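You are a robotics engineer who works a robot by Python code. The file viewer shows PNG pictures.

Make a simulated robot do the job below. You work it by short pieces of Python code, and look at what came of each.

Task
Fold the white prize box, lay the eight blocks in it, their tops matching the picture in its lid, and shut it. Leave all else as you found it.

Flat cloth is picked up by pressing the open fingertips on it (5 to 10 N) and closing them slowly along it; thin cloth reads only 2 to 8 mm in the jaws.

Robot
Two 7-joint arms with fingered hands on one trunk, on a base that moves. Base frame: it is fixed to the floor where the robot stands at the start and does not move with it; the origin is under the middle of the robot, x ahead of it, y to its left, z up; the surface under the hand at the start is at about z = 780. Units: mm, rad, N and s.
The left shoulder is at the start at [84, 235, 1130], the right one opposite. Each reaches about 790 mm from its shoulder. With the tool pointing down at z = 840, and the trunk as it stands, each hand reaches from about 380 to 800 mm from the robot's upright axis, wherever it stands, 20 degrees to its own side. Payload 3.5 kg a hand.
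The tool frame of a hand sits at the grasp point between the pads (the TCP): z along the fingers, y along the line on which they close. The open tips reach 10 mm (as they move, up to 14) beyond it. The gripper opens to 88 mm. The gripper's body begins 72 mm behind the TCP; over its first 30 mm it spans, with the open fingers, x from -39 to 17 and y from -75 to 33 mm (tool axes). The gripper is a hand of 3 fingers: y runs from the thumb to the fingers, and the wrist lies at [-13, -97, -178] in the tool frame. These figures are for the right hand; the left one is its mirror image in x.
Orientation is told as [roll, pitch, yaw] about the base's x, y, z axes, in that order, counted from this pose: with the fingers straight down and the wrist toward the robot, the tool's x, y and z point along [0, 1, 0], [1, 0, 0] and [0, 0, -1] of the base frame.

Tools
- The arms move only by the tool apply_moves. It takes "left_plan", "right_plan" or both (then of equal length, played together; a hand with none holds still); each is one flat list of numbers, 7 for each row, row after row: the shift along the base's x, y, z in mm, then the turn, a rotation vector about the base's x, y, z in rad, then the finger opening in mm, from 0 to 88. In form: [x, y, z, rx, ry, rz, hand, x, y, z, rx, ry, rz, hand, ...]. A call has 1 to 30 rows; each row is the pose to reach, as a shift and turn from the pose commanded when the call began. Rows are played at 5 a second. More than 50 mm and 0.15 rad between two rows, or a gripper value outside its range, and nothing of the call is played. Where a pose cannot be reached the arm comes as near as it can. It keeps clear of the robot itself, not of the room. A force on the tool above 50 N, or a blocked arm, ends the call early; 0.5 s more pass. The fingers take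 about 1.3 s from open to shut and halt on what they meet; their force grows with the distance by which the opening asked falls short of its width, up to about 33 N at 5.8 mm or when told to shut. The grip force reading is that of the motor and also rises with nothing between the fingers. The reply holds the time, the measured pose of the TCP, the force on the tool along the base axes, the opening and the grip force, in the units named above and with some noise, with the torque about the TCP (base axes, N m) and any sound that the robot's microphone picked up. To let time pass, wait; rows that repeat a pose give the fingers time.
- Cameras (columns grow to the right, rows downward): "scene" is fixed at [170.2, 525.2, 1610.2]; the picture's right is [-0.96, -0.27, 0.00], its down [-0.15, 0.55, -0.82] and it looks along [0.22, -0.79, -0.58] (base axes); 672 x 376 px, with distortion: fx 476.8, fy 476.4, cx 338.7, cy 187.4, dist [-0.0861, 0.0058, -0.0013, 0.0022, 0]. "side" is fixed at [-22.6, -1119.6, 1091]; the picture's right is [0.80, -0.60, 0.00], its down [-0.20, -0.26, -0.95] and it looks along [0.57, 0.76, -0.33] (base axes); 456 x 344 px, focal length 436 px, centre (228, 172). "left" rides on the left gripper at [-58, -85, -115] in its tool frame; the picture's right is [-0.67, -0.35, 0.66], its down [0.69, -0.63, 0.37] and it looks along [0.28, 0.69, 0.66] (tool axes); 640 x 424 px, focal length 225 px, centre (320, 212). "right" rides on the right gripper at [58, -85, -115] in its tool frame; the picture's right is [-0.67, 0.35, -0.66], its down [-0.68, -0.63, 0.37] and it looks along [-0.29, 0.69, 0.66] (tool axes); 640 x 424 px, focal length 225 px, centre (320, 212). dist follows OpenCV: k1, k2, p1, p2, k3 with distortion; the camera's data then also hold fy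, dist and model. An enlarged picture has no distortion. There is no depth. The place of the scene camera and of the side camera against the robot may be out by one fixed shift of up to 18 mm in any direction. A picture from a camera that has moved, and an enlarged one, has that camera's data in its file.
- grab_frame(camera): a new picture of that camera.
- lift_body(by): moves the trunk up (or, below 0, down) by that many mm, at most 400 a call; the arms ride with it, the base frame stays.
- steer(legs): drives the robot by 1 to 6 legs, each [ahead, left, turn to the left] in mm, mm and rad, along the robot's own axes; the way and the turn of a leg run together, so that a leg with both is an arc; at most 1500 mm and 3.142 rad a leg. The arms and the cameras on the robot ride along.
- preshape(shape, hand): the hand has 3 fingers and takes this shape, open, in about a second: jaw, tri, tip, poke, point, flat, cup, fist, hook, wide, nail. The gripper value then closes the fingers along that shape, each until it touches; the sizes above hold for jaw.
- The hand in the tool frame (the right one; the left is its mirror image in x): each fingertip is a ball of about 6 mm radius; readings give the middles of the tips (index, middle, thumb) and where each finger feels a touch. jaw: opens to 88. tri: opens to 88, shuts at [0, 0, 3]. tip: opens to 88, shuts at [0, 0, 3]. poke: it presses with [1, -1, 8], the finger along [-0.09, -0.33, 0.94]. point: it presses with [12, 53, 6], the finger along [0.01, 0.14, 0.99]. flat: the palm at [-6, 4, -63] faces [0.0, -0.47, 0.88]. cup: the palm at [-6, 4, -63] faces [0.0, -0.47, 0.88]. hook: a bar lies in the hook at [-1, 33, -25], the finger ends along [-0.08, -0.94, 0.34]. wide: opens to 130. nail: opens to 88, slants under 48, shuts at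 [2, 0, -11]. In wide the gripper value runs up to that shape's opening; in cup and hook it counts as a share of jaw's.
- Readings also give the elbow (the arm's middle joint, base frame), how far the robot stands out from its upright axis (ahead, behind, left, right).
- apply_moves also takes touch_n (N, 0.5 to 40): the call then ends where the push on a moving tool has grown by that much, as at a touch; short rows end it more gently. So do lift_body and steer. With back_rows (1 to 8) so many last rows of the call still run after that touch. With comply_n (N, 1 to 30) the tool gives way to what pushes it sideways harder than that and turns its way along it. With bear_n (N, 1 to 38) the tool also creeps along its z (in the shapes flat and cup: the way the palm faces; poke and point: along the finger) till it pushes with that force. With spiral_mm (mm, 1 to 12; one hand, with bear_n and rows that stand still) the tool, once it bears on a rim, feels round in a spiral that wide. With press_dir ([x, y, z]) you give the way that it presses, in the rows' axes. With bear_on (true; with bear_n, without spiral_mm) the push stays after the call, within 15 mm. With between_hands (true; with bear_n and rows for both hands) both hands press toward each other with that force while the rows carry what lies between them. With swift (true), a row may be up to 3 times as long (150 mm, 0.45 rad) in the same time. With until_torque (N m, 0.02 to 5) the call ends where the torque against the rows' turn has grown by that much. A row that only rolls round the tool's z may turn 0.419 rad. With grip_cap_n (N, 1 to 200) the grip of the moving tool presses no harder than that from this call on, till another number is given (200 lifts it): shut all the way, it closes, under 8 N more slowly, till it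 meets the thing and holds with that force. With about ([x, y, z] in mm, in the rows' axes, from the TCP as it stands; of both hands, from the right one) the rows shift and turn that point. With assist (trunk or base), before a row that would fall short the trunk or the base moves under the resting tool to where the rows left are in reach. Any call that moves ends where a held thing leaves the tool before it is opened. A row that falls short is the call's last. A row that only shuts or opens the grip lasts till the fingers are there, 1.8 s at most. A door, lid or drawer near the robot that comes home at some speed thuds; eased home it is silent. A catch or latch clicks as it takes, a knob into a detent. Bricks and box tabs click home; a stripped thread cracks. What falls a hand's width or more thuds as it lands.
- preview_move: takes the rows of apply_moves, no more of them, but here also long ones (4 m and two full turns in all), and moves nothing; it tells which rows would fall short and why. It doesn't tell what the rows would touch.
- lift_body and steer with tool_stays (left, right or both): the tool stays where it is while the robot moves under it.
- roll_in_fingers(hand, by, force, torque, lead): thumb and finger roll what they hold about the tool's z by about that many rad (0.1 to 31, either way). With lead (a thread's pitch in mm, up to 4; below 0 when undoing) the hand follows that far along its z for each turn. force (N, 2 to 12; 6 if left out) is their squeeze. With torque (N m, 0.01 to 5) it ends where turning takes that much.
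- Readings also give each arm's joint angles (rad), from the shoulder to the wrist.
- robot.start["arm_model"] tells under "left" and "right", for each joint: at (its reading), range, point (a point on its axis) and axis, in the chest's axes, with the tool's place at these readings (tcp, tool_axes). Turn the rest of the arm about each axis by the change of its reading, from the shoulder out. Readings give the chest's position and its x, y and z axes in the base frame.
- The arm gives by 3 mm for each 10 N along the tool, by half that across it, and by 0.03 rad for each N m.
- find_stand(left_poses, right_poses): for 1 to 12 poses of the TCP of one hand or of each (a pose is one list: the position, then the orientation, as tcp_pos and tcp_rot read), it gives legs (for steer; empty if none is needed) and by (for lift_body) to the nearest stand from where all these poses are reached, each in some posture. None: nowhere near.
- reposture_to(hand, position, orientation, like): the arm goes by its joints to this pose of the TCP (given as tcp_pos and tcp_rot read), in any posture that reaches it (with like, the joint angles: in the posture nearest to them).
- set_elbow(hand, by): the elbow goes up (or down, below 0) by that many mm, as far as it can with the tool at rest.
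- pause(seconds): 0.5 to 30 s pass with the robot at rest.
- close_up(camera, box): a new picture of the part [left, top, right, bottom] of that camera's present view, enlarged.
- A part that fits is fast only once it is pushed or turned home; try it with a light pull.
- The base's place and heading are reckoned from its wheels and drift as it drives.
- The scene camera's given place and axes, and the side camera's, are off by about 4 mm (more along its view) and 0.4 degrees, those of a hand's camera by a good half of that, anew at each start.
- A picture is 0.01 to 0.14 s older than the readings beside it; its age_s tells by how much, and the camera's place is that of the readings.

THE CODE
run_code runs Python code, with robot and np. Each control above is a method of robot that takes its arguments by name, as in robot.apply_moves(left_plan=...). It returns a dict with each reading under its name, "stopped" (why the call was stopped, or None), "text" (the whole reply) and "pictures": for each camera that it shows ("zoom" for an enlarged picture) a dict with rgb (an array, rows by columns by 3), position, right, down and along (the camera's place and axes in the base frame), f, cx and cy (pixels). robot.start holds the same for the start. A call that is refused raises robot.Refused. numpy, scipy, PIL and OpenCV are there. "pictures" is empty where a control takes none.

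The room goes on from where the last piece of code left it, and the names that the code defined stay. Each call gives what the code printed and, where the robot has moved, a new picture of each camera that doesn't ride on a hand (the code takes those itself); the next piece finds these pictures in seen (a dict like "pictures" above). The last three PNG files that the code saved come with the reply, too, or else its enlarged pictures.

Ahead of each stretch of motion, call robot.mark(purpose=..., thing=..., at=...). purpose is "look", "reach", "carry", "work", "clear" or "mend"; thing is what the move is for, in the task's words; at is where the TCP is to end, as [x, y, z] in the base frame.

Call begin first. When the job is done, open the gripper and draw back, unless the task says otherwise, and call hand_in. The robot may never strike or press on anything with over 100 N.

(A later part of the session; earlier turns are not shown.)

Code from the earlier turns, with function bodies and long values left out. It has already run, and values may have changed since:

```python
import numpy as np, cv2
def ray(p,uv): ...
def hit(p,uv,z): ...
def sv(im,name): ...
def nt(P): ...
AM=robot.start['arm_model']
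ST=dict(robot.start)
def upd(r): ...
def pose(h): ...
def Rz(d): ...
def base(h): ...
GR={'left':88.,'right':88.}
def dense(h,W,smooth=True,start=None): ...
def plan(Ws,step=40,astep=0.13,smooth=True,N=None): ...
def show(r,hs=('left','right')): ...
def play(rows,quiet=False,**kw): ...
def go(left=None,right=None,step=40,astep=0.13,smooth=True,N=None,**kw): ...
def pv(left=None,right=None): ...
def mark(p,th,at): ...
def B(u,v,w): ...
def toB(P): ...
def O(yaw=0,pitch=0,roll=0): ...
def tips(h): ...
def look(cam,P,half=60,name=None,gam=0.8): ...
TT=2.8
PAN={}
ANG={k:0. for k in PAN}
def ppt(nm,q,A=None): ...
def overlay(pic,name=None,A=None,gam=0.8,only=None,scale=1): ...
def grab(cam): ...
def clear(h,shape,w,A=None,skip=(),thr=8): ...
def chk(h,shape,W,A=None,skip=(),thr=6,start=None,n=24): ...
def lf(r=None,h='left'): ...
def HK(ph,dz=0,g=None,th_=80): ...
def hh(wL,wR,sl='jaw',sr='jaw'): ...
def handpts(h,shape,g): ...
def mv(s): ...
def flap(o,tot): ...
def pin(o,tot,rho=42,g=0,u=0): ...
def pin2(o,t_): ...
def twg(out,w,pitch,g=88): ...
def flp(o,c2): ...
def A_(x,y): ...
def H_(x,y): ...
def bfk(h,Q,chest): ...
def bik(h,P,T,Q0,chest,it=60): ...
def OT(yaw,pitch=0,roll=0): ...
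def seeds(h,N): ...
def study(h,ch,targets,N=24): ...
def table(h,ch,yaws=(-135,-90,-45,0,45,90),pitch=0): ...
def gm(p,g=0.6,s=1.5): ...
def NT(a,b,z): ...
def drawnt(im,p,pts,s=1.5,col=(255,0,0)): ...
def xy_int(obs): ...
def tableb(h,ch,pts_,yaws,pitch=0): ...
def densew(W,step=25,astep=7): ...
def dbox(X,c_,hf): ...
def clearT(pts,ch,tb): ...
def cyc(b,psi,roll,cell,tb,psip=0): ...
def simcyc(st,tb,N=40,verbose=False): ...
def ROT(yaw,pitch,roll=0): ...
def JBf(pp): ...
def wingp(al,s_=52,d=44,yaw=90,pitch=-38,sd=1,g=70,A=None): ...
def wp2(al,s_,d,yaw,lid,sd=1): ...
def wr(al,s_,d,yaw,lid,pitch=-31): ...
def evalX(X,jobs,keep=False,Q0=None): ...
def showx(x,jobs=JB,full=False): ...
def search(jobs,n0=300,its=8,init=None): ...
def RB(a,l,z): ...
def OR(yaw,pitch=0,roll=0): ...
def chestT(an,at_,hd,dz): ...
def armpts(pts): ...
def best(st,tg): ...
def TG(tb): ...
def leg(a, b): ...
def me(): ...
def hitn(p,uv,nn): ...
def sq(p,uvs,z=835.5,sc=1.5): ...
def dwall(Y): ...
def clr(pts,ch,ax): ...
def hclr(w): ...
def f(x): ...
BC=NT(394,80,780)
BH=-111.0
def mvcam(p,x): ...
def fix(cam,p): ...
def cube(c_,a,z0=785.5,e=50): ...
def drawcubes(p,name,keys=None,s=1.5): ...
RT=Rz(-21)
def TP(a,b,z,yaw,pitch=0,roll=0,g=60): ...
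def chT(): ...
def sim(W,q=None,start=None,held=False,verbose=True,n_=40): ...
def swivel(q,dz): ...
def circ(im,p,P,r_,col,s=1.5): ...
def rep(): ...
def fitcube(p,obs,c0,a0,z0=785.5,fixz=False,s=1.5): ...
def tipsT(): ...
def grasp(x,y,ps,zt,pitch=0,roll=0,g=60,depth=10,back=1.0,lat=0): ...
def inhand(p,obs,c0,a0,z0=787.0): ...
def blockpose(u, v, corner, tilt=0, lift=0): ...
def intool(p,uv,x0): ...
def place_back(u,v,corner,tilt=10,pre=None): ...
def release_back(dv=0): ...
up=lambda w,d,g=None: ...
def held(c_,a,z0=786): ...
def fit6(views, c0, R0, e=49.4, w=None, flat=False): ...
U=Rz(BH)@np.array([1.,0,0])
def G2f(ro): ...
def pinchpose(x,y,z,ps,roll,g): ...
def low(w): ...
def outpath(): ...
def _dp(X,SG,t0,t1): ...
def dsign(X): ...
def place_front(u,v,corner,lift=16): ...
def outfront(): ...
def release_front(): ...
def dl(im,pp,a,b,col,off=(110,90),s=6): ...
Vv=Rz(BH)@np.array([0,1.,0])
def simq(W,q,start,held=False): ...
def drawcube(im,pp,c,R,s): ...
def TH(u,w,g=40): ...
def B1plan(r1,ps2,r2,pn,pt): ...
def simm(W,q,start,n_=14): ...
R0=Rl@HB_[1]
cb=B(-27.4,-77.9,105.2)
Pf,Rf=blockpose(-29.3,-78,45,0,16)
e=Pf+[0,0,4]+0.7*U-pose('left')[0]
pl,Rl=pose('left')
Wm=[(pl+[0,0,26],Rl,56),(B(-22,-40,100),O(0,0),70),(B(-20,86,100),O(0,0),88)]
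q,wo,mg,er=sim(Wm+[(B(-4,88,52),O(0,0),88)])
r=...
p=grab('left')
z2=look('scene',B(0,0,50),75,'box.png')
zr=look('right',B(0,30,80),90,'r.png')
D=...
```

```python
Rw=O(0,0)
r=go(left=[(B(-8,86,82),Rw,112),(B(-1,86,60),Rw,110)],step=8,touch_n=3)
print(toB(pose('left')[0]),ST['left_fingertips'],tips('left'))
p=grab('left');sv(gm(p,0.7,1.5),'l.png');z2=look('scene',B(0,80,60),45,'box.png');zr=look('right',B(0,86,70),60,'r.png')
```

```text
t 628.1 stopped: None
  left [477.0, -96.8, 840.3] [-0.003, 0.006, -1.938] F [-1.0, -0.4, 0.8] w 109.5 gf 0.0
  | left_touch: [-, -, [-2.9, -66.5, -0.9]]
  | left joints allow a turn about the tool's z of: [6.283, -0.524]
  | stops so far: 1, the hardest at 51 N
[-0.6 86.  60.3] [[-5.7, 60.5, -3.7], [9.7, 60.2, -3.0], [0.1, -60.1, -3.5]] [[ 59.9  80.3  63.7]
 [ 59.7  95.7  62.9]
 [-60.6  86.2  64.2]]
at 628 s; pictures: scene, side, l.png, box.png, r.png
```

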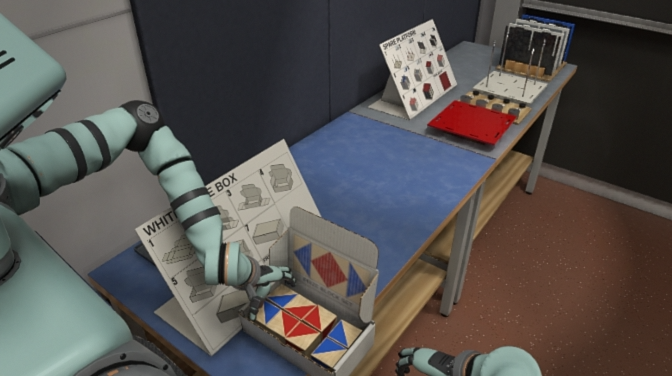

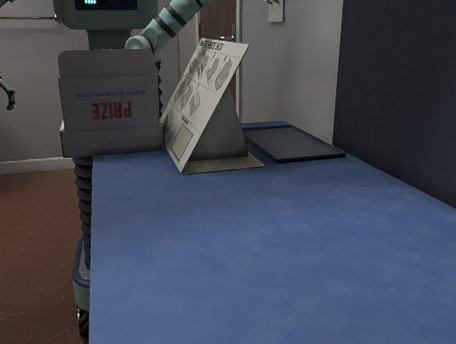

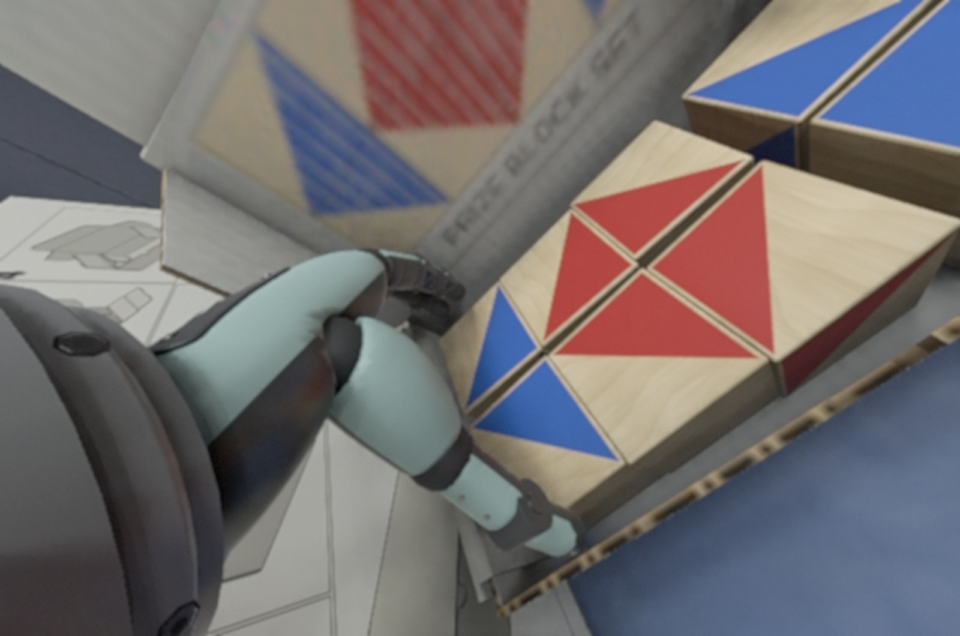

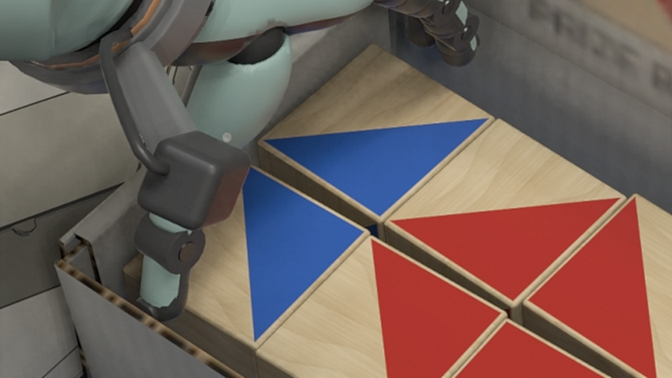

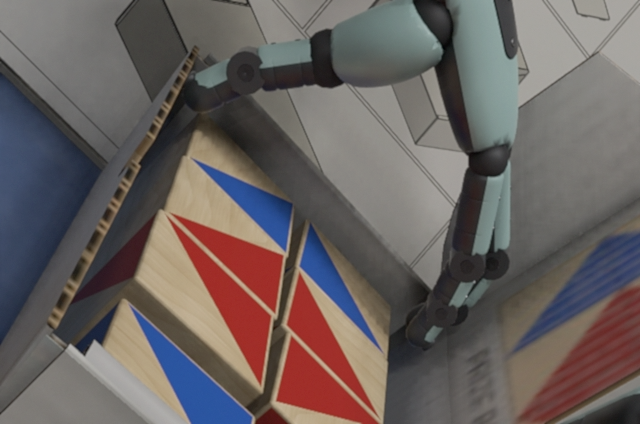

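```python
r=go(left=[(B(-0.6,86,52),Rw,110),(B(-0.6,86,44.5),Rw,110)],step=4,touch_n=5)
print(toB(pose('left')[0]),tips('left'),lf())
if not r['stopped']:
    pb,Rb_=base('left');r=play({'left':[(pb,Rb_,88)]},grip_cap_n=12)
    print(toB(pose('left')[0]),tips('left'),lf())
p=grab('left');sv(gm(p,0.7,1.5),'l.png');z2=look('scene',B(0,0,50),75,'box.png');zr=look('right',B(0,86,70),60,'r.png')
```

```text
t 629.4 stopped: None
  left [476.9, -96.3, 825.7] [-0.005, 0.008, -1.938] F [-0.7, -2.9, 4.0] w 110.9 gf 0.1
  | left_touch: [-, [9.3, 70.5, -15.9], [-2.3, -65.7, -2.8]]
  | left joints allow a turn about the tool's z of: [6.283, -0.524]
  | stops so far: 1, the hardest at 51 N
[-1.  85.7 45.7] [[ 59.5  80.   48.9]
 [ 59.2  95.4  48.2]
 [-61.8  86.1  51.7]] (array([3. , 0.4, 4. ]), array([0.01, 0.05, 0.  ]))
t 630.1 stopped: None
  left [476.9, -95.0, 824.6] [-0.006, 0.005, -1.94] F [-0.1, 0.6, 1.2] w 105.4 gf 6.2
  | left_mean force: [-0.5, -1.31, 2.3]
  | left_touch: [[-4.9, 49.4, -9.2], -, [0.8, -52.0, -9.2]]
  | right_mean force: [0.51, 0.03, 0.15]
  | left joints allow a turn about the tool's z of: [6.283, -0.524]
  | stops so far: 1, the hardest at 51 N
[-2.2 85.3 44.6] [[ 53.6  79.9  45.9]
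 [ 54.6  94.9  46. ]
 [-59.6  85.4  48. ]] (array([-0.5, -0.3,  1.2]), array([0.03, 0.12, 0.  ]))
at 633 s; pictures: scene, side, l.png, box.png, r.png
```

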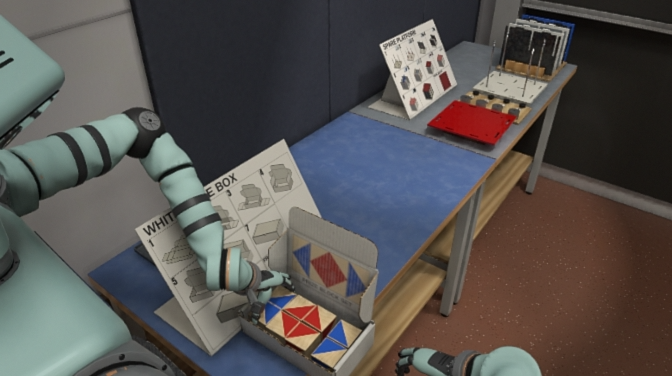

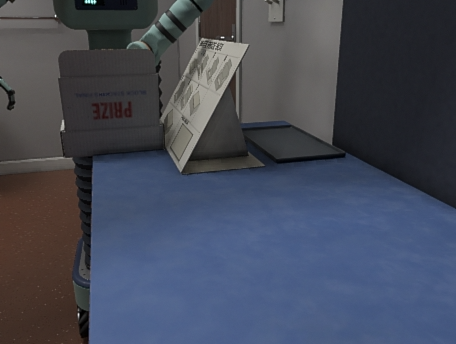

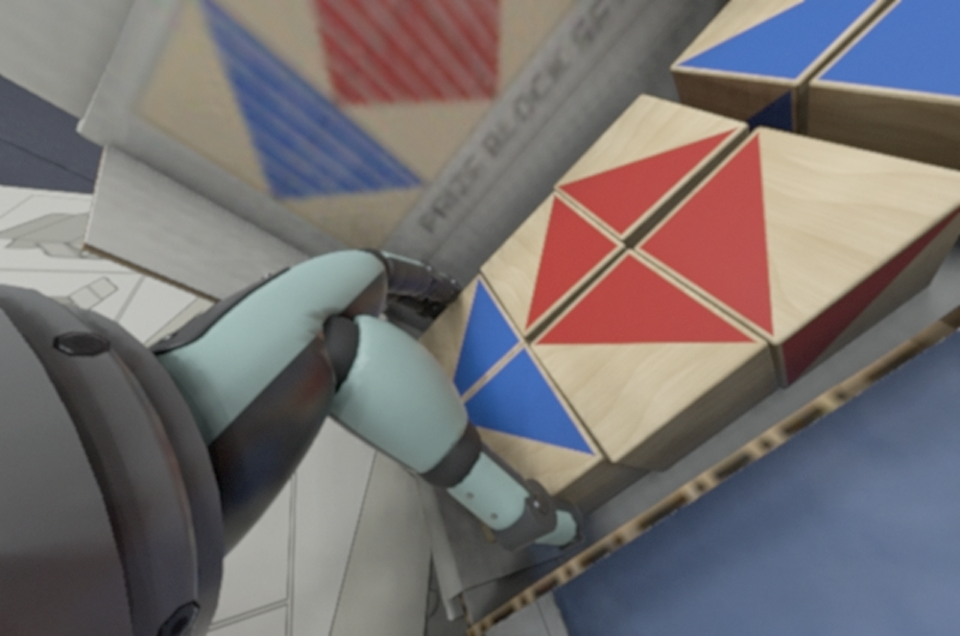

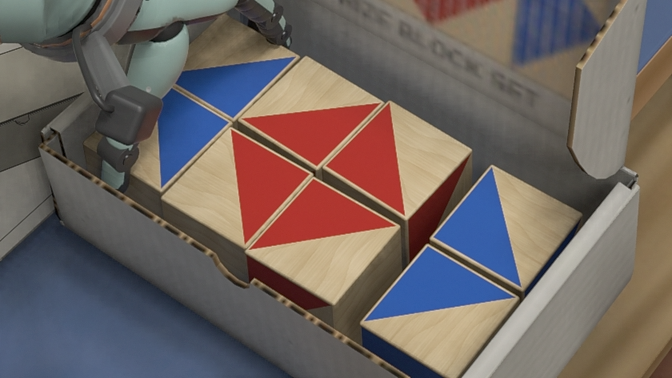

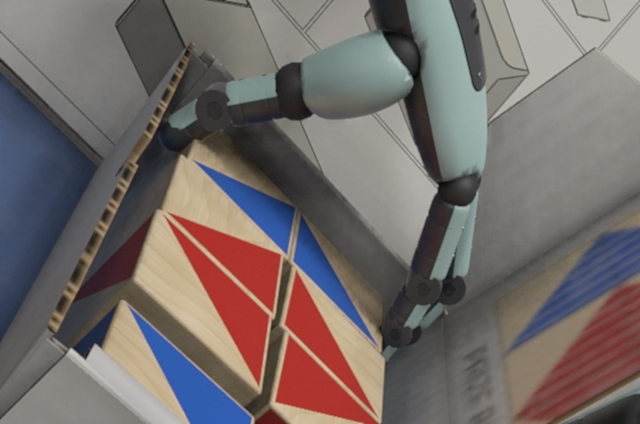

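```python
pb,Rb_=base('left')
r=play({'left':[(pb-d*Vv+U*2*d/14+[0,0,0.6],Rb_,88) for d in(1.5,4,7,10,12.5,14)]},touch_n=8)
print(toB(pose('left')[0]),tips('left'),lf())
p=grab('left');sv(gm(p,0.7,1.5),'l.png');z2b=look('scene',B(0,0,50),75,'box.png');zr=look('right',B(0,86,70),60,'r.png')
```

```text
t 637.1 stopped: None
  left [464.4, -93.6, 825.3] [-0.004, 0.006, -1.941] F [2.5, -0.4, 4.2] w 97.7 gf 12.3
  | left_touch: [[-5.7, 49.3, -8.2], [10.2, 49.3, 0.4], [0.9, -53.3, -7.3]]
  | left joints allow a turn about the tool's z of: [6.283, -0.524]
  | stops so far: 1, the hardest at 51 N
[ 1.  73.1 45.3] [[ 53.7  68.6  45.2]
 [ 54.5  83.1  44. ]
 [-57.6  74.1  47.8]] (array([-0.5,  2.5,  4.2]), array([-0.01,  0.07, -0.08]))
at 640 s; pictures: scene, side, l.png, box.png, r.png
```

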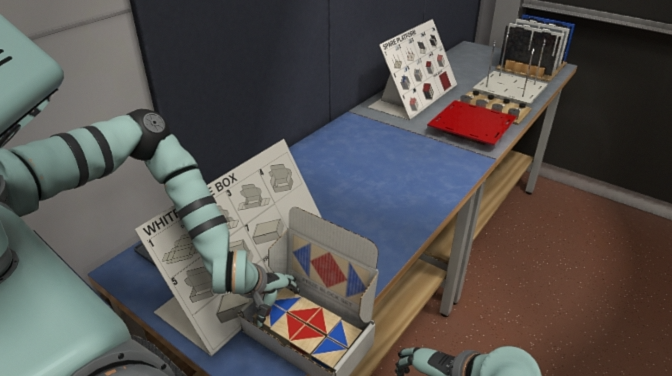

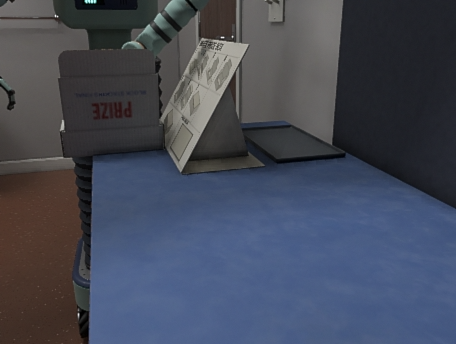

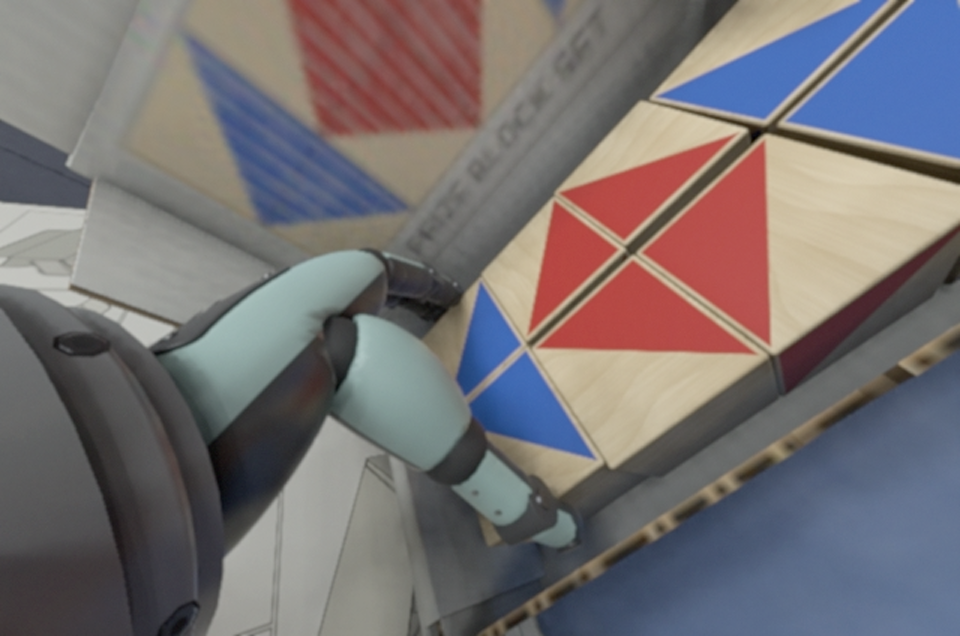

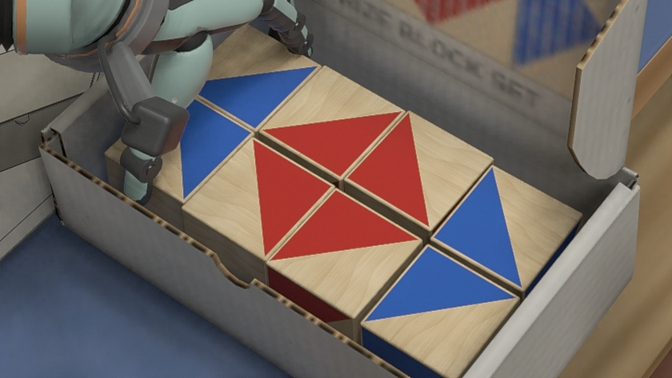

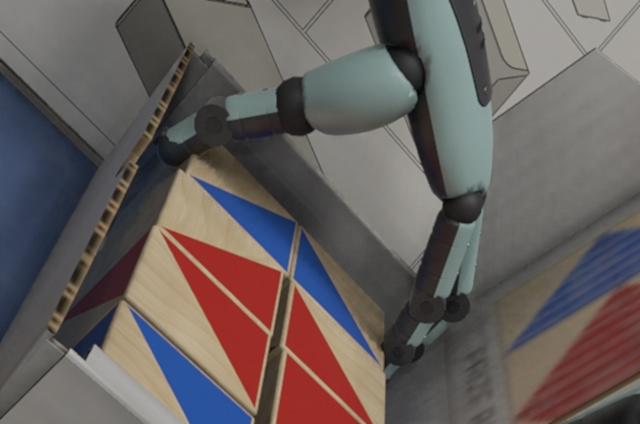

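```python
pb,Rb_=base('left')
mark('clear','blocks',B(-25,50,150))
r=play({'left':[(pb+0.5*Vv,Rb_,105)]},quiet=True)
r=go(left=[(pb+0.5*Vv+[0,0,14],Rb_,105),(pb+[0,0,40]-3*U,Rb_,105),(B(-28,45,165),O(0,-8),100)],step=25,quiet=True)
r=upd(robot.preshape(shape='jaw',hand='left'));show(r,('left',));GR['left']=88
print(toB(pose('left')[0]),np.round(ST['left_joint angles'],2),nt(np.array(ST['left_elbow'])))
p=grab('left');overlay(p,'l.png',gam=0.7,scale=2);z2=look('scene',B(10,0,110),110);overlay(z2,'box.png',scale=2);zs=look('side',B(60,0,130),80);overlay(zs,'side.png',scale=2)
```

```text
t 645.3 stopped: None
  left [449.1, -56.5, 945.3] [-0.005, -0.136, -1.942] F [0.6, 0.4, 0.2] w 87.9 gf 0.0
  | stops so far: 1, the hardest at 51 N
[-28.2  45.5 165.3] [ 1.78  0.53 -1.97  2.14  1.16 -1.65  2.84] [ 663.5  160.6 1290.2]
at 645 s; pictures: scene, side, l.png, box.png, side.png
```

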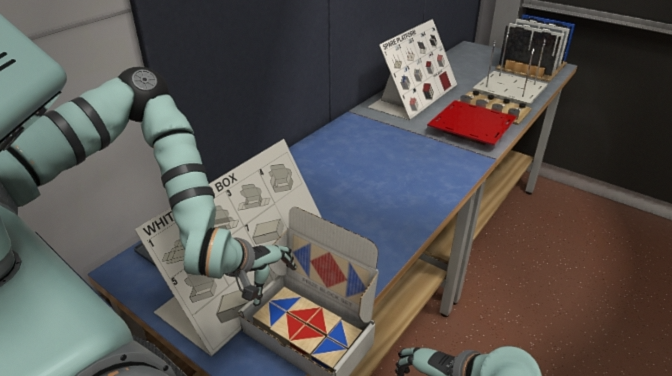

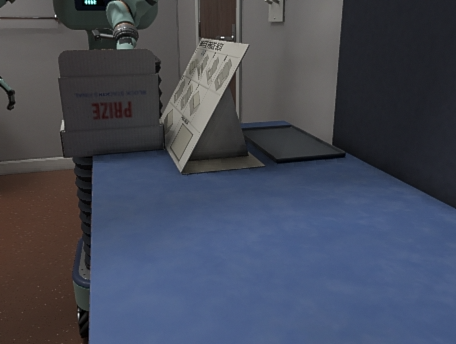

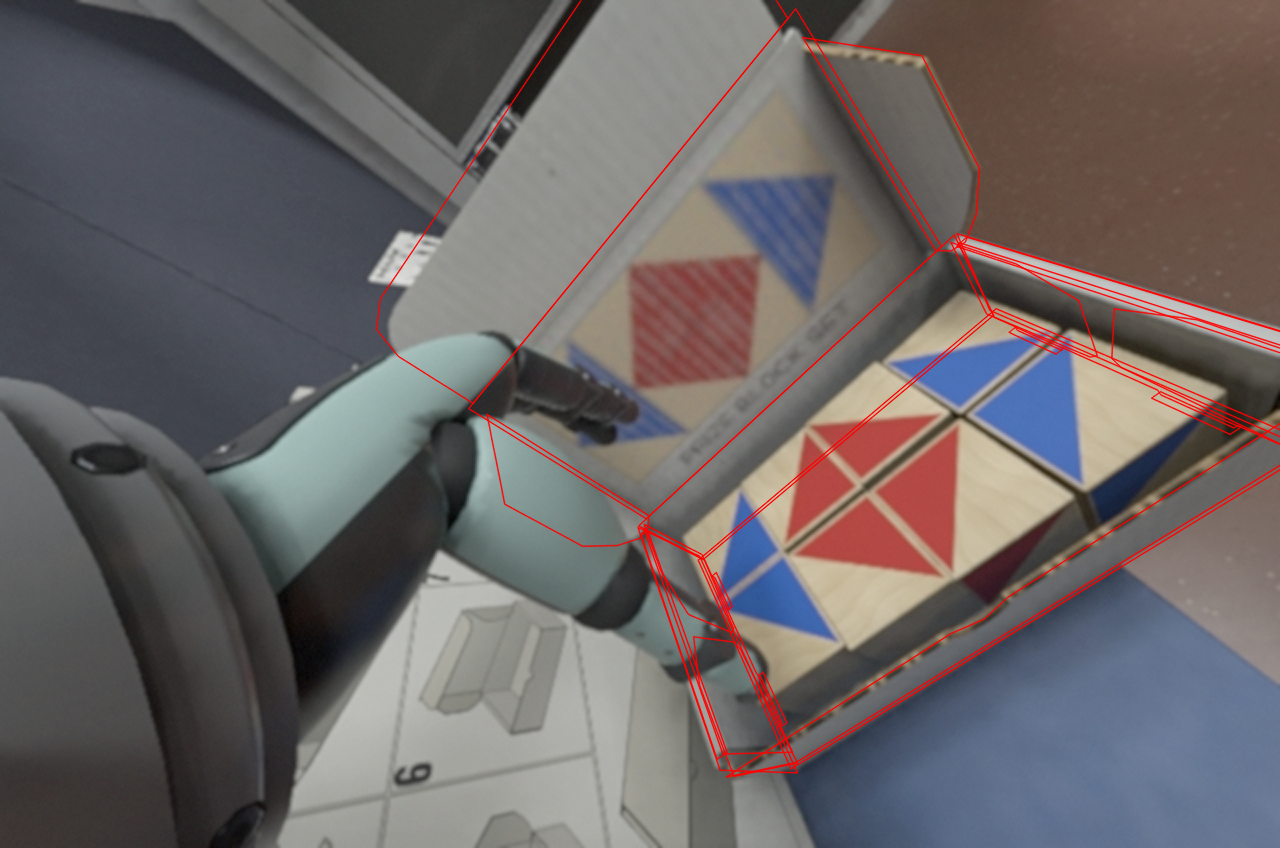

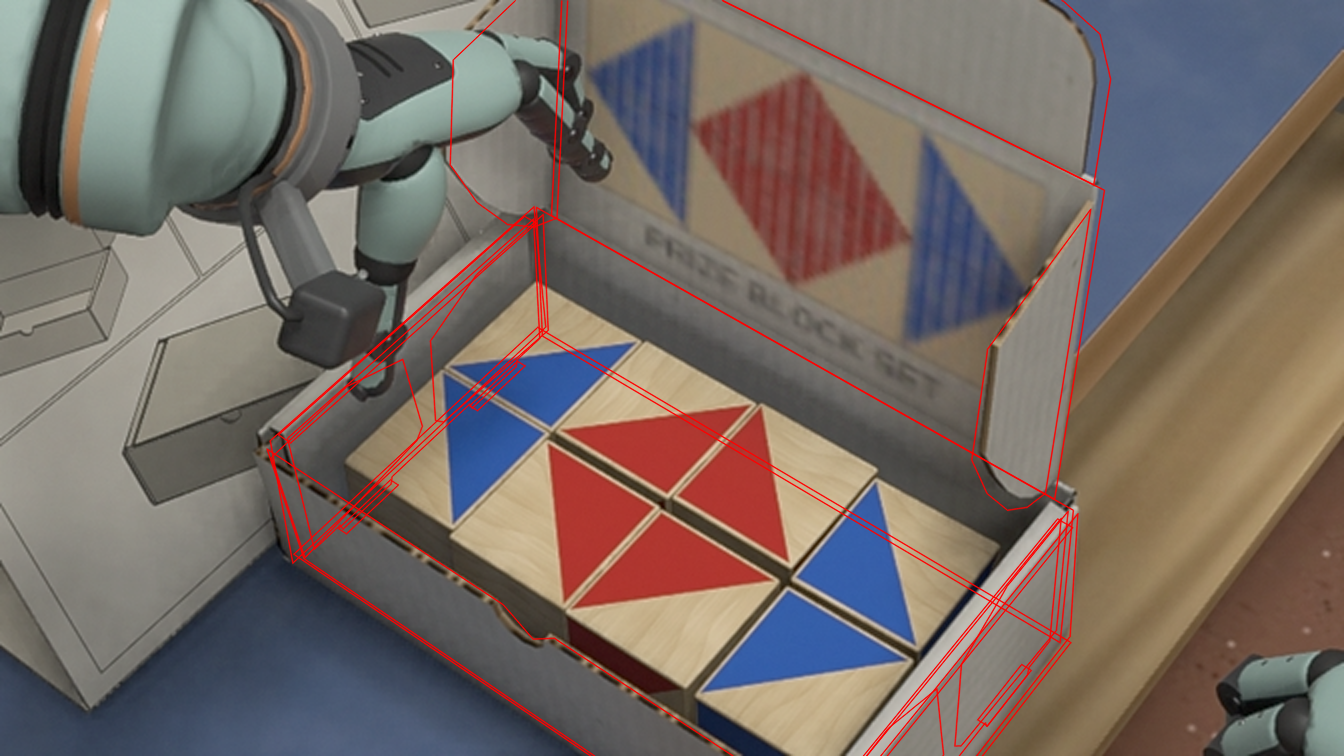

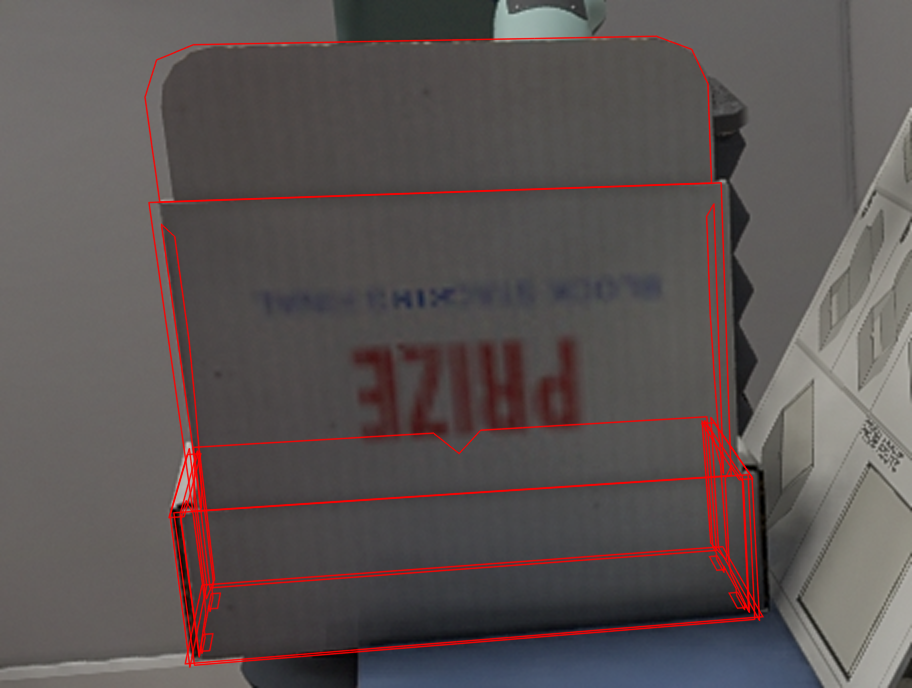

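```python
def tri3(L):
    A=np.zeros((3,3));b=np.zeros(3)
    for pp,uv in L:
        o,d=ray(pp,np.array(uv)/2.+0.25);M=np.eye(3)-np.outer(d,d);A+=M;b+=M@o
    P=np.linalg.solve(A,b);return toB(P),[round(float(np.linalg.norm(np.cross(P-ray(pp,np.array(uv)/2.+0.25)[0],ray(pp,np.array(uv)/2.+0.25)[1]))),1) for pp,uv in L]
print('crease R',tri3([(z2,(1090,177)),(p,(793,30)),(zs,(162,201))]),ppt('lid',PAN['lid'][3][1]).round(1))
print('wing R corner',tri3([(z2,(990,345)),(p,(921,56))]),[ppt('wingR',q).round(1) for q in PAN['wingR'][3][4:]])
print('back R top',tri3([(z2,(1075,492)),(p,(962,235)),(zs,(172,508))]))
print('front L top',tri3([(z2,(258,450)),(p,(731,768))]))
for k in('back','lid','tuck','front'): print(k,PAN[k][:3],PAN[k][3].round(1).tolist())
print(TT)
zr=look('right',B(40,0,130),150);overlay(zr,'r.png',scale=2,gam=0.6)
```

```text
crease R (array([  88.7, -106.6,  196.8]), [2.5, 3.4, 1.4]) [  88.6 -112.   197.9]
wing R corner (array([  29.7, -108.8,  176.9]), [0.5, 0.5]) [array([  21.3, -108.6,  132.6]), array([  28.5, -108.6,  177.1]), array([  86.6, -108.6,  189.1])]
back R top (array([  67.9, -119.6,   71. ]), [4.6, 4.4, 0.4])
front L top (array([-66.7, 127.7,  54. ]), [3.0, 3.0])
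back ('base', array([66. ,  0. ,  1.4]), array([ 0., -1.,  0.])) [[66.0, -119.5, 2.8], [133.5, -119.5, 2.8], [133.5, 119.5, 2.8], [66.0, 119.5, 2.8]]
lid ('back', array([133.5,   0. ,   1.4]), array([ 0., -1.,  0.])) [[133.5, -112.0, 2.8], [264.0, -112.0, 2.8], [264.0, 112.0, 2.8], [133.5, 112.0, 2.8]]
tuck ('lid', array([262. ,   0. ,   1.4]), array([ 0., -1.,  0.])) [[264.0, -108.0, 2.8], [305.0, -108.0, 2.8], [319.0, -102.0, 2.8], [324.5, -88.0, 2.8], [324.5, 88.0, 2.8], [319.0, 102.0, 2.8], [305.0, 108.0, 2.8], [264.0, 108.0, 2.8]]
front ('base', array([-66. ,   0. ,   1.4]), array([0., 1., 0.])) [[-66.0, -119.5, 2.8], [-132.5, -119.5, 2.8], [-132.5, -11.0, 2.8], [-122.0, 0.0, 2.8], [-132.5, 11.0, 2.8], [-132.5, 119.5, 2.8], [-66.0, 119.5, 2.8]]
2.8
at 645 s; pictures: r.png
```

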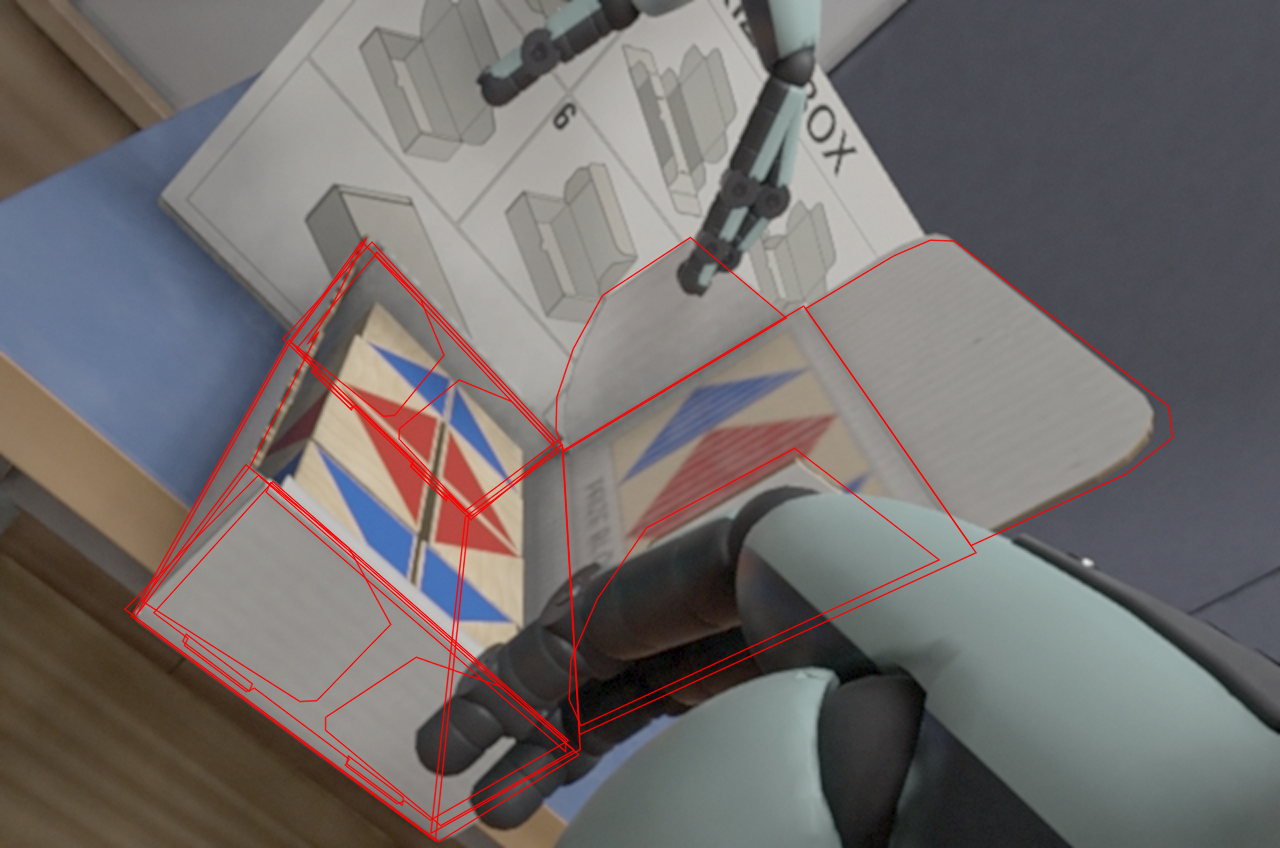

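```python
BC=BC+2.5*Vv
Hh=np.array([69.5,68.8]);LL=128.5
def dirv(a): return np.array([-np.sin(np.radians(a)),np.cos(np.radians(a))])
def tuckP(phi,beta,d,off=0):
    a=phi+beta;q=Hh+LL*dirv(phi)+d*dirv(a)+off*dirv(a-90);return q    # off>0: outer side
def Aof(phi,beta):
    A=dict(ANG);A.update(lid=phi+3,tuck=beta);return A
print(tuckP(-9,0,62.5),ppt('tuck',(324.5,0,1.4),Aof(-9,0)))
def PIN(phi,beta,pitch,d=42,v=10,g=0,yaw=0):
    q=tuckP(phi,beta,d);R=O(yaw,pitch);return (B(q[0],v,q[1])-R@np.array([1.0,0,3.0]),R,g)
SCH=[(0,-9,-8),(8,-3,-26),(22,2,-52),(45,0,-63),(70,-3,-72),(100,-5,-78)]
APP=[(B(-15,35,240),O(0,-10),60),(B(35,20,288),O(0,-10),40),PIN(-9,0,-8,92,g=30),PIN(-9,0,-8,g=26)]
print(chk('left','jaw',APP))
q=simq(APP,np.array(ST['left_joint angles']),(*pose('left'),88))
CR=[PIN(f,b,pi_) for b,f,pi_ in SCH]
q=simq(CR[1:],q,CR[0])
for (b,f,pi_),w in zip(SCH,CR): print(toB(w[0]),clear('left','jaw',(w[0],w[1],3),Aof(f,b),thr=8))
```

```text
[ 99.37898282 257.44847305] [ 99.41165987   0.         257.45596665]
{}
arm sign/wall/own, hand sign/wall [144. 222.  94. 142. 445.] [0 0 0 0 0] err 0.000 mg 0.17 [ 1.94  0.61 -1.89  2.18  1.32 -1.64  2.74] elbow [ 672.  170. 1346.] max n 672.0
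arm sign/wall/own, hand sign/wall [196. 223. 130. 185. 456.] [  0   0 599   0   0] err 0.000 mg 0.26 [ 1.98  0.66 -1.81  2.01  1.4  -1.52  2.47] elbow [ 681.  177. 1365.] max n 681.0
arm sign/wall/own, hand sign/wall [210. 223. 130. 221. 486.] [599 599   0   0   0] err 0.000 mg 0.51 [ 1.91  0.61 -1.76  1.7   1.41 -1.37  2.16] elbow [ 674.  169. 1342.] max n 681.0
arm sign/wall/own, hand sign/wall [193. 222. 132. 206. 508.] [599 599   0 599   0] err 0.000 mg 0.75 [ 1.83  0.57 -1.81  1.71  1.3  -1.36  2.26] elbow [ 667.  161. 1314.] max n 674.0
arm sign/wall/own, hand sign/wall [179. 222. 130. 205. 495.] [599   0 599   0 599] err 0.000 mg 0.26 [ 1.84  0.5  -1.9   1.92  1.07 -1.72  2.75] elbow [ 650.  159. 1308.] max n 667.0
arm sign/wall/own, hand sign/wall [ 64. 215.  49. 176. 479.] [599 599 599 599 599] err 0.025 mg 0.06 [ 1.39  0.43 -1.75  1.95  0.72 -2.47  2.94] elbow [ 670.  163. 1168.] max n 670.0
arm sign/wall/own, hand sign/wall [ 20. 214.  21. 152. 479.] [599 599 599 599  54] err 0.002 mg 0.06 [ 1.24  0.39 -1.76  1.86  0.47 -2.57  2.94] elbow [ 672.  179. 1121.] max n 672.0
arm sign/wall/own, hand sign/wall [ -7. 214.  20. 130. 481.] [599   0 163 599   0] err 0.002 mg 0.06 [ 1.14  0.34 -1.78  1.72  0.24 -2.57  2.94] elbow [ 669.  194. 1089.] max n 672.0
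arm sign/wall/own, hand sign/wall [-30. 215.  21. 109. 490.] [599   0   0 599   0] err 0.003 mg 0.06 [ 1.05  0.3  -1.79  1.57  0.05 -2.52  2.94] elbow [ 664.  210. 1063.] max n 669.0
[ 95.8   9.  240.2] {'tuck/th0': 0, 'tuck/ix0': 0, 'tuck/md0': 0}
[ 71.2   9.  241.7] {'tuck/th0': 0, 'tuck/ix0': 0, 'tuck/ix1': 7, 'tuck/md0': 0, 'tuck/md1': 7}
[ 45.6   9.  237.4] {'tuck/th0': 0, 'tuck/ix0': -1, 'tuck/ix1': 5, 'tuck/md0': -1, 'tuck/md1': 5}
[ 37.1   9.  228.4] {'tuck/th0': 0, 'tuck/ix0': 0, 'tuck/md0': 0}
[ 34.7   9.  214.5] {'tuck/th0': 0, 'tuck/ix0': 0, 'tuck/md0': 0}
[ 35.9   9.  193.8] {'tuck/th0': -1, 'tuck/th1': 2, 'tuck/ix0': 0, 'tuck/md0': 0}
at 645 s; pictures: none, as the robot has not moved
```

```python
def dtable(Y): return dbox(Y,np.array([644,-340,760]),np.array([303,601,22]))
def simh(h,W,q=None,start=None,n_=14,other=None,shape='jaw',verbose=True):
    q=np.array(ST[h+'_joint angles'] if q is None else q)[None];ch=chT();ax=me();lo,hi=np.array(AM[h]['range']).T
    P,R,g=dense(h,W,True,start);wo=np.full(6,999.);mg=9;er=0;j6=9
    for i in np.linspace(0,599,n_).astype(int):
        p_=RT.T@P[i];T=RT.T@R[i].as_matrix();q,e,pts=bik(h,p_[None],T[None],q,ch,it=6)
        hp,hr,hn=handpts(h,shape,g[i]);Y=hp@T.T+p_;Ya,ra=armpts(pts);Z=np.vstack([Y,Ya[0]]);rz=np.r_[hr,np.broadcast_to(ra,Ya.shape[:2])[0]]
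        c_=clr(pts,ch,ax)[0];oo=999
        if other is not None: oo=(np.linalg.norm(Z[:,None]-other[0][None],axis=2)-rz[:,None]-other[1][None]).min()
        wo=np.minimum(wo,[c_[0],c_[2],(dsign(Y)-hr).min(),(dtable(Z)-rz).min(),oo,c_[1]]);er=max(er,e[0]);mg=min(mg,np.minimum(q-lo,hi-q).min());j6=min(j6,abs(q[0,5]))
    if verbose: print('armsign own handsign table other wall',wo.round(),'err %.3f mg %.2f j6 %.2f'%(er,mg,j6),q[0].round(2),'elbow',pts[0,3].round())
    return q[0]
def body(h,q,g=60,shape='jaw'):
    p_,T,pts,_=bfk(h,np.array(q)[None],chT());hp,hr,hn=handpts(h,shape,g);Ya,ra=armpts(pts)
    return np.vstack([hp@T[0].T+p_[0],Ya[0]]),np.r_[hr,np.broadcast_to(ra,Ya.shape[:2])[0]]
def simhq(h,W,q,start,other=None):
    for w in W: q=simh(h,[w],q,start,10,other);start=w
    return q
print(np.round(ST['right_joint angles'],2),nt(pose('right')[0]),nt(np.array(ST['right_elbow'])))
def PIN(phi,beta,pitch,d=42,v=0,g=0,yaw=0):
    q=tuckP(phi,beta,d);R=O(yaw,pitch);return (B(q[0],v,q[1])-R@np.array([-1.0,0,3.0]),R,g)
PARK=TP(590,150,1100,-80,-5,0,60)
qL=simh('left',[PARK]);oL_=body('left',qL)
APP=[TP(190,110,1010,-35,-12,0,40),(B(30,-70,295),O(15,-10),40),PIN(-9,0,-8,92,g=30),PIN(-9,0,-8,g=26)]
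q=simhq('right',APP,np.array(ST['right_joint angles']),(*pose('right'),40),oL_)
CR=[PIN(f,b,pi_) for b,f,pi_ in SCH]
q=simhq('right',CR[1:],q,CR[0],oL_)
```

```text
[ 0.39  0.99 -0.43  1.57  2.29 -1.4  -0.92] [135.  111.2 891.1] [ -57.9  401.5 1073.6]
armsign own handsign table other wall [145.  93.  80. 148. 999.  90.] err 0.278 mg 0.06 j6 1.57 [ 2.2   1.28 -2.    2.45  1.5  -1.57  2.57] elbow [ 837.  277. 1413.]
armsign own handsign table other wall [524. 190. 369. 206. 321. 692.] err 0.000 mg 0.42 j6 1.01 [ 0.45  1.22 -0.42  2.1   1.8  -1.01 -0.05] elbow [ -92.  408. 1138.]
armsign own handsign table other wall [381. 177. 300. 257. 128. 623.] err 0.000 mg 0.29 j6 1.01 [ 1.05  0.78 -0.81  2.15  1.23 -1.81  1.58] elbow [  21.  249. 1142.]
armsign own handsign table other wall [291. 141. 230. 277.  81. 538.] err 0.000 mg 0.36 j6 1.81 [ 1.26  0.45 -0.92  1.68  1.17 -1.95  1.8 ] elbow [ 127.  199. 1155.]
armsign own handsign table other wall [266. 140. 205. 228.  83. 538.] err 0.000 mg 0.82 j6 1.87 [ 1.17  0.44 -0.98  1.7   1.05 -1.87  1.81] elbow [ 123.  209. 1128.]
armsign own handsign table other wall [245. 140. 187. 229.  83. 523.] err 0.000 mg 0.58 j6 1.87 [ 1.07  0.48 -1.11  1.93  0.66 -1.91  1.99] elbow [ 105.  226. 1101.]
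armsign own handsign table other wall [201.  51. 152. 217.  91. 508.] err 0.000 mg 0.52 j6 1.91 [ 0.98  0.48 -1.38  1.98  0.05 -1.97  2.23] elbow [  98.  247. 1071.]
armsign own handsign table other wall [178.  24. 133. 169. 150. 508.] err 0.000 mg 0.53 j6 1.97 [ 0.95  0.46 -1.49  1.9  -0.19 -2.01  2.36] elbow [ 103.  255. 1058.]
armsign own handsign table other wall [155.  23. 115. 123. 176. 510.] err 0.000 mg 0.52 j6 2.01 [ 0.92  0.42 -1.56  1.76 -0.36 -2.05  2.48] elbow [ 112.  262. 1045.]
armsign own handsign table other wall [135.  24.  97.  82. 188. 518.] err 0.000 mg 0.40 j6 2.05 [ 0.88  0.37 -1.6   1.6  -0.48 -2.07  2.6 ] elbow [ 124.  270. 1032.]
at 645 s; pictures: none, as the robot has not moved
```

```python
WL=[(B(-22,60,250),O(4,-4),70),TP(545,55,1100,-72,-2),TP(640,15,1112,-55)]
qL=simh('left',WL);oL_=body('left',qL)
SCH=[(0,-9,-8),(8,-4,-26),(22,0,-52),(45,-3,-63),(70,-7,-71),(100,-10,-75)]
v0=-12
APP=[TP(175,80,990,-30,-12,0,40),(B(70,-110,292),O(22,-10),36),PIN(-9,0,-8,95,v0,g=30),PIN(-9,0,-8,70,v0,g=28)]
q=simh('right',APP+[PIN(-9,0,-8,42,v0,g=26)],n_=30,other=oL_);print(chk('right','jaw',APP,thr=15))
CR=[PIN(f,b,pi_,42,v0) for b,f,pi_ in SCH]
q=simhq('right',CR[1:],q,CR[0],oL_)
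print(pv(right=APP+CR))
rows=plan({'left':WL,'right':APP},42);print(len(rows['left']),[hh(a,b)[0] for a,b in zip(rows['left'],rows['right'])])
```

```text
armsign own handsign table other wall [145.  93.  55. 148. 999. 106.] err 0.000 mg 0.16 j6 1.56 [ 2.06  1.18 -1.94  2.01  1.77 -1.59  2.4 ] elbow [ 821.  247. 1392.]
armsign own handsign table other wall [277. 145. 216. 205.  69. 550.] err 0.000 mg 0.48 j6 1.05 [ 1.17  0.49 -0.99  1.72  1.06 -1.85  1.8 ] elbow [ 110.  211. 1132.]
{'tuck/th0': (12, 599)}
armsign own handsign table other wall [255. 145. 197. 229. 101. 535.] err 0.000 mg 0.57 j6 1.85 [ 1.07  0.52 -1.11  1.95  0.66 -1.88  1.98] elbow [  93.  228. 1106.]
armsign own handsign table other wall [212.  58. 163. 217. 148. 521.] err 0.000 mg 0.51 j6 1.88 [ 0.98  0.52 -1.37  1.99  0.04 -1.93  2.22] elbow [  87.  249. 1074.]
armsign own handsign table other wall [188.  34. 144. 170. 176. 521.] err 0.000 mg 0.52 j6 1.93 [ 0.95  0.49 -1.47  1.9  -0.21 -1.96  2.35] elbow [  92.  256. 1062.]
armsign own handsign table other wall [168.  34. 127. 129. 189. 523.] err 0.000 mg 0.54 j6 1.96 [ 0.92  0.46 -1.54  1.78 -0.37 -1.99  2.47] elbow [ 100.  262. 1050.]
armsign own handsign table other wall [151.  36. 112.  95. 206. 531.] err 0.000 mg 0.44 j6 1.99 [ 0.89  0.42 -1.57  1.65 -0.46 -2.    2.56] elbow [ 110.  268. 1039.]
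['right hand would fall short: row 7, 8, 9, 10 (row 7: the arm would meet the other arm; short by 18.0 mm and 0.384 rad; another posture of the arm reaches the last pose; with assist the robot looks for a place from which the rows are in reach)']
12 [222, 213, 207, 203, 191, 168, 145, 124, 98, 70, 52, 81]
at 645 s; pictures: scene, side
```

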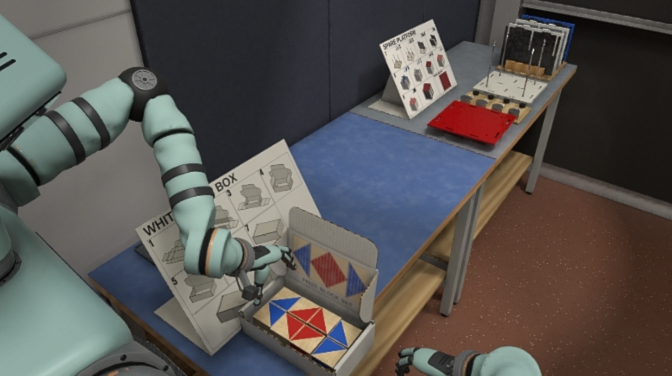

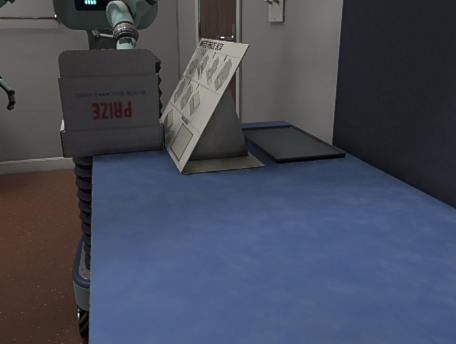

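```python
rl=plan({'left':WL},45)['left'];rr=plan({'right':APP},38)['right'];print(len(rl),len(rr))
N=max(len(rr),len(rl)+4);rr=plan({'right':APP},38,N=N)['right'];rl=rl+[rl[-1]]*(N-len(rl))
print([hh(a,b)[0] for a,b in zip(rl,rr)])
mark('reach','tuck flap',CR[0][0])
r=play({'left':rl,'right':rr})
print(toB(pose('right')[0]),np.round(ST['right_joint angles'],2),tips('right'),nt(np.array(ST['left_elbow'])))
print(pv(right=[PIN(-9,0,-8,42,v0,g=26)]+CR))
p=grab('right');overlay(p,'r.png',gam=0.7,scale=1.6,only=['tuck','lid']);zs=look('side',B(90,0,240),50);overlay(zs,'side.png',scale=1.6,only=['tuck','lid'])
```

```text
8 13
[230, 230, 228, 232, 235, 235, 237, 242, 203, 156, 110, 71, 81]
t 649.0 stopped: None
  left [603.2, -214.2, 1112.6] [-0.005, 0.0, -1.331] F [-0.4, -0.1, -0.7] w 61.0 gf 0.0
  right [352.5, -156.4, 1048.6] [0.004, -0.137, -1.933] F [-0.4, 0.5, 0.0] w 27.0 gf 0.1
  | left joints allow a turn about the tool's z of: [2.618, -1.047]
  | right joints allow a turn about the tool's z of: [0.698, -2.618]
  | stops so far: 1, the hardest at 51 N
[ 99.7 -11.4 268.6] [ 1.22  0.49 -0.95  1.74  1.13 -1.9   1.8 ] [[118.7  -6.2 269.4]
 [120.2 -20.2 268.6]
 [ 79.9 -12.6 262.2]] [ 824.7  248.2 1393.9]
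['every row is in reach']
at 649 s; pictures: scene, side, r.png, side.png
```

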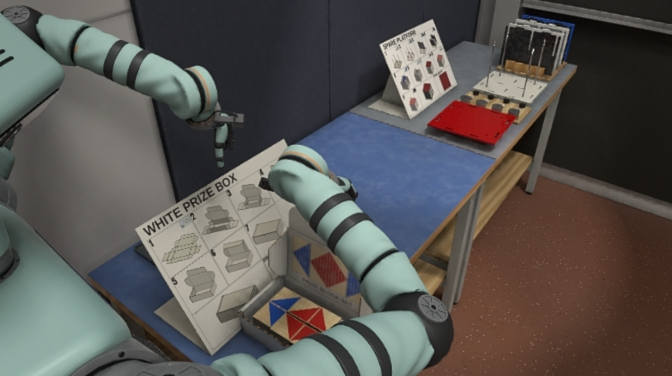

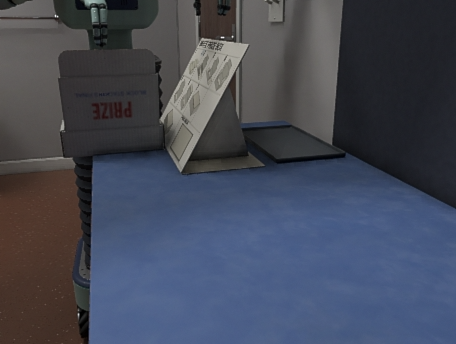

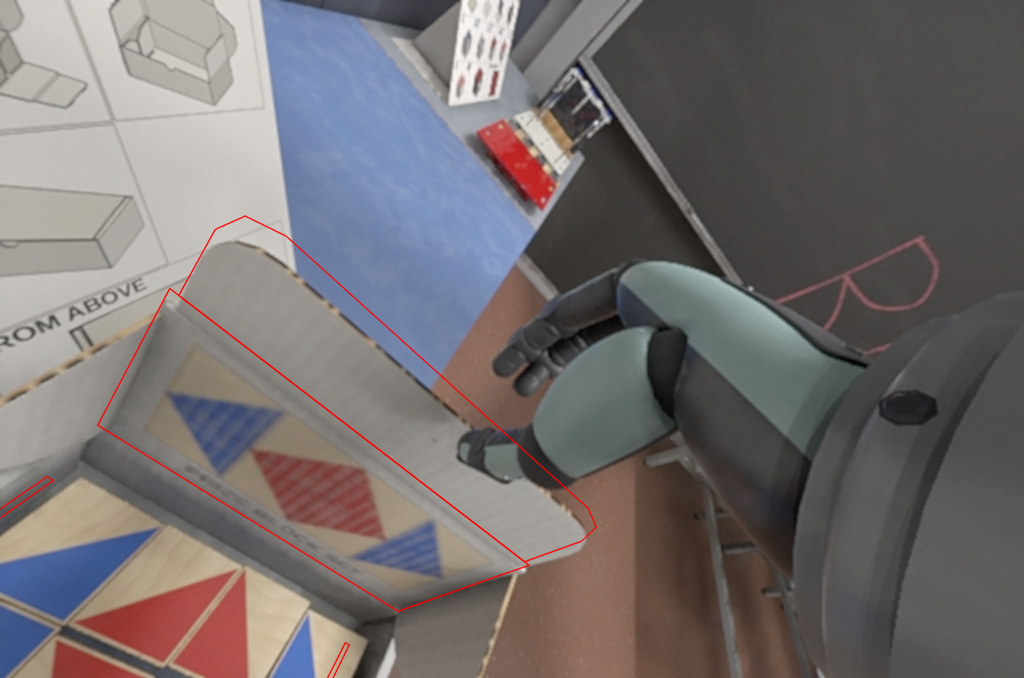

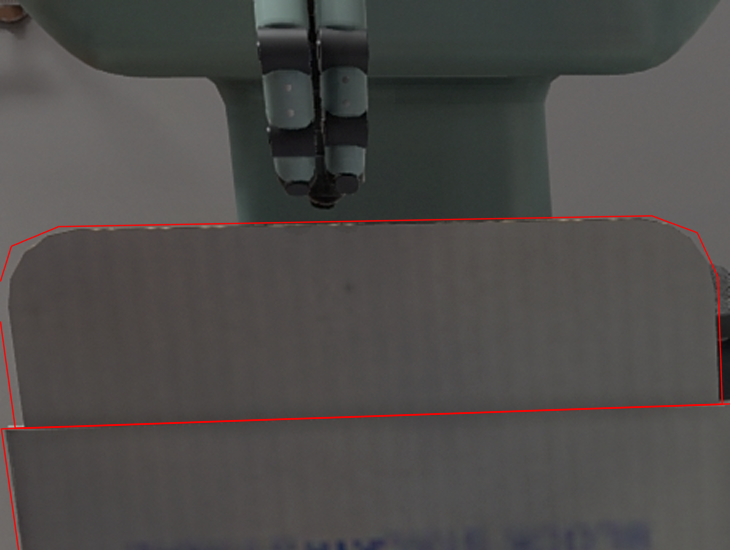

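```python
p=grab('right');overlay(p,'r.png',gam=0.7,scale=1.6);z2=look('scene',B(10,0,110),110);overlay(z2,'box.png',scale=1.6)
pl_=grab('left');overlay(pl_,'l.png',gam=0.7,scale=1.6)
print(ST['right_tcp_rot'],p.get('age_s'),toB(p['position']))
```

```text
[0.004, -0.137, -1.933] 0.031 [ -2.   44.8 369.1]
at 649 s; pictures: r.png, box.png, l.png
```

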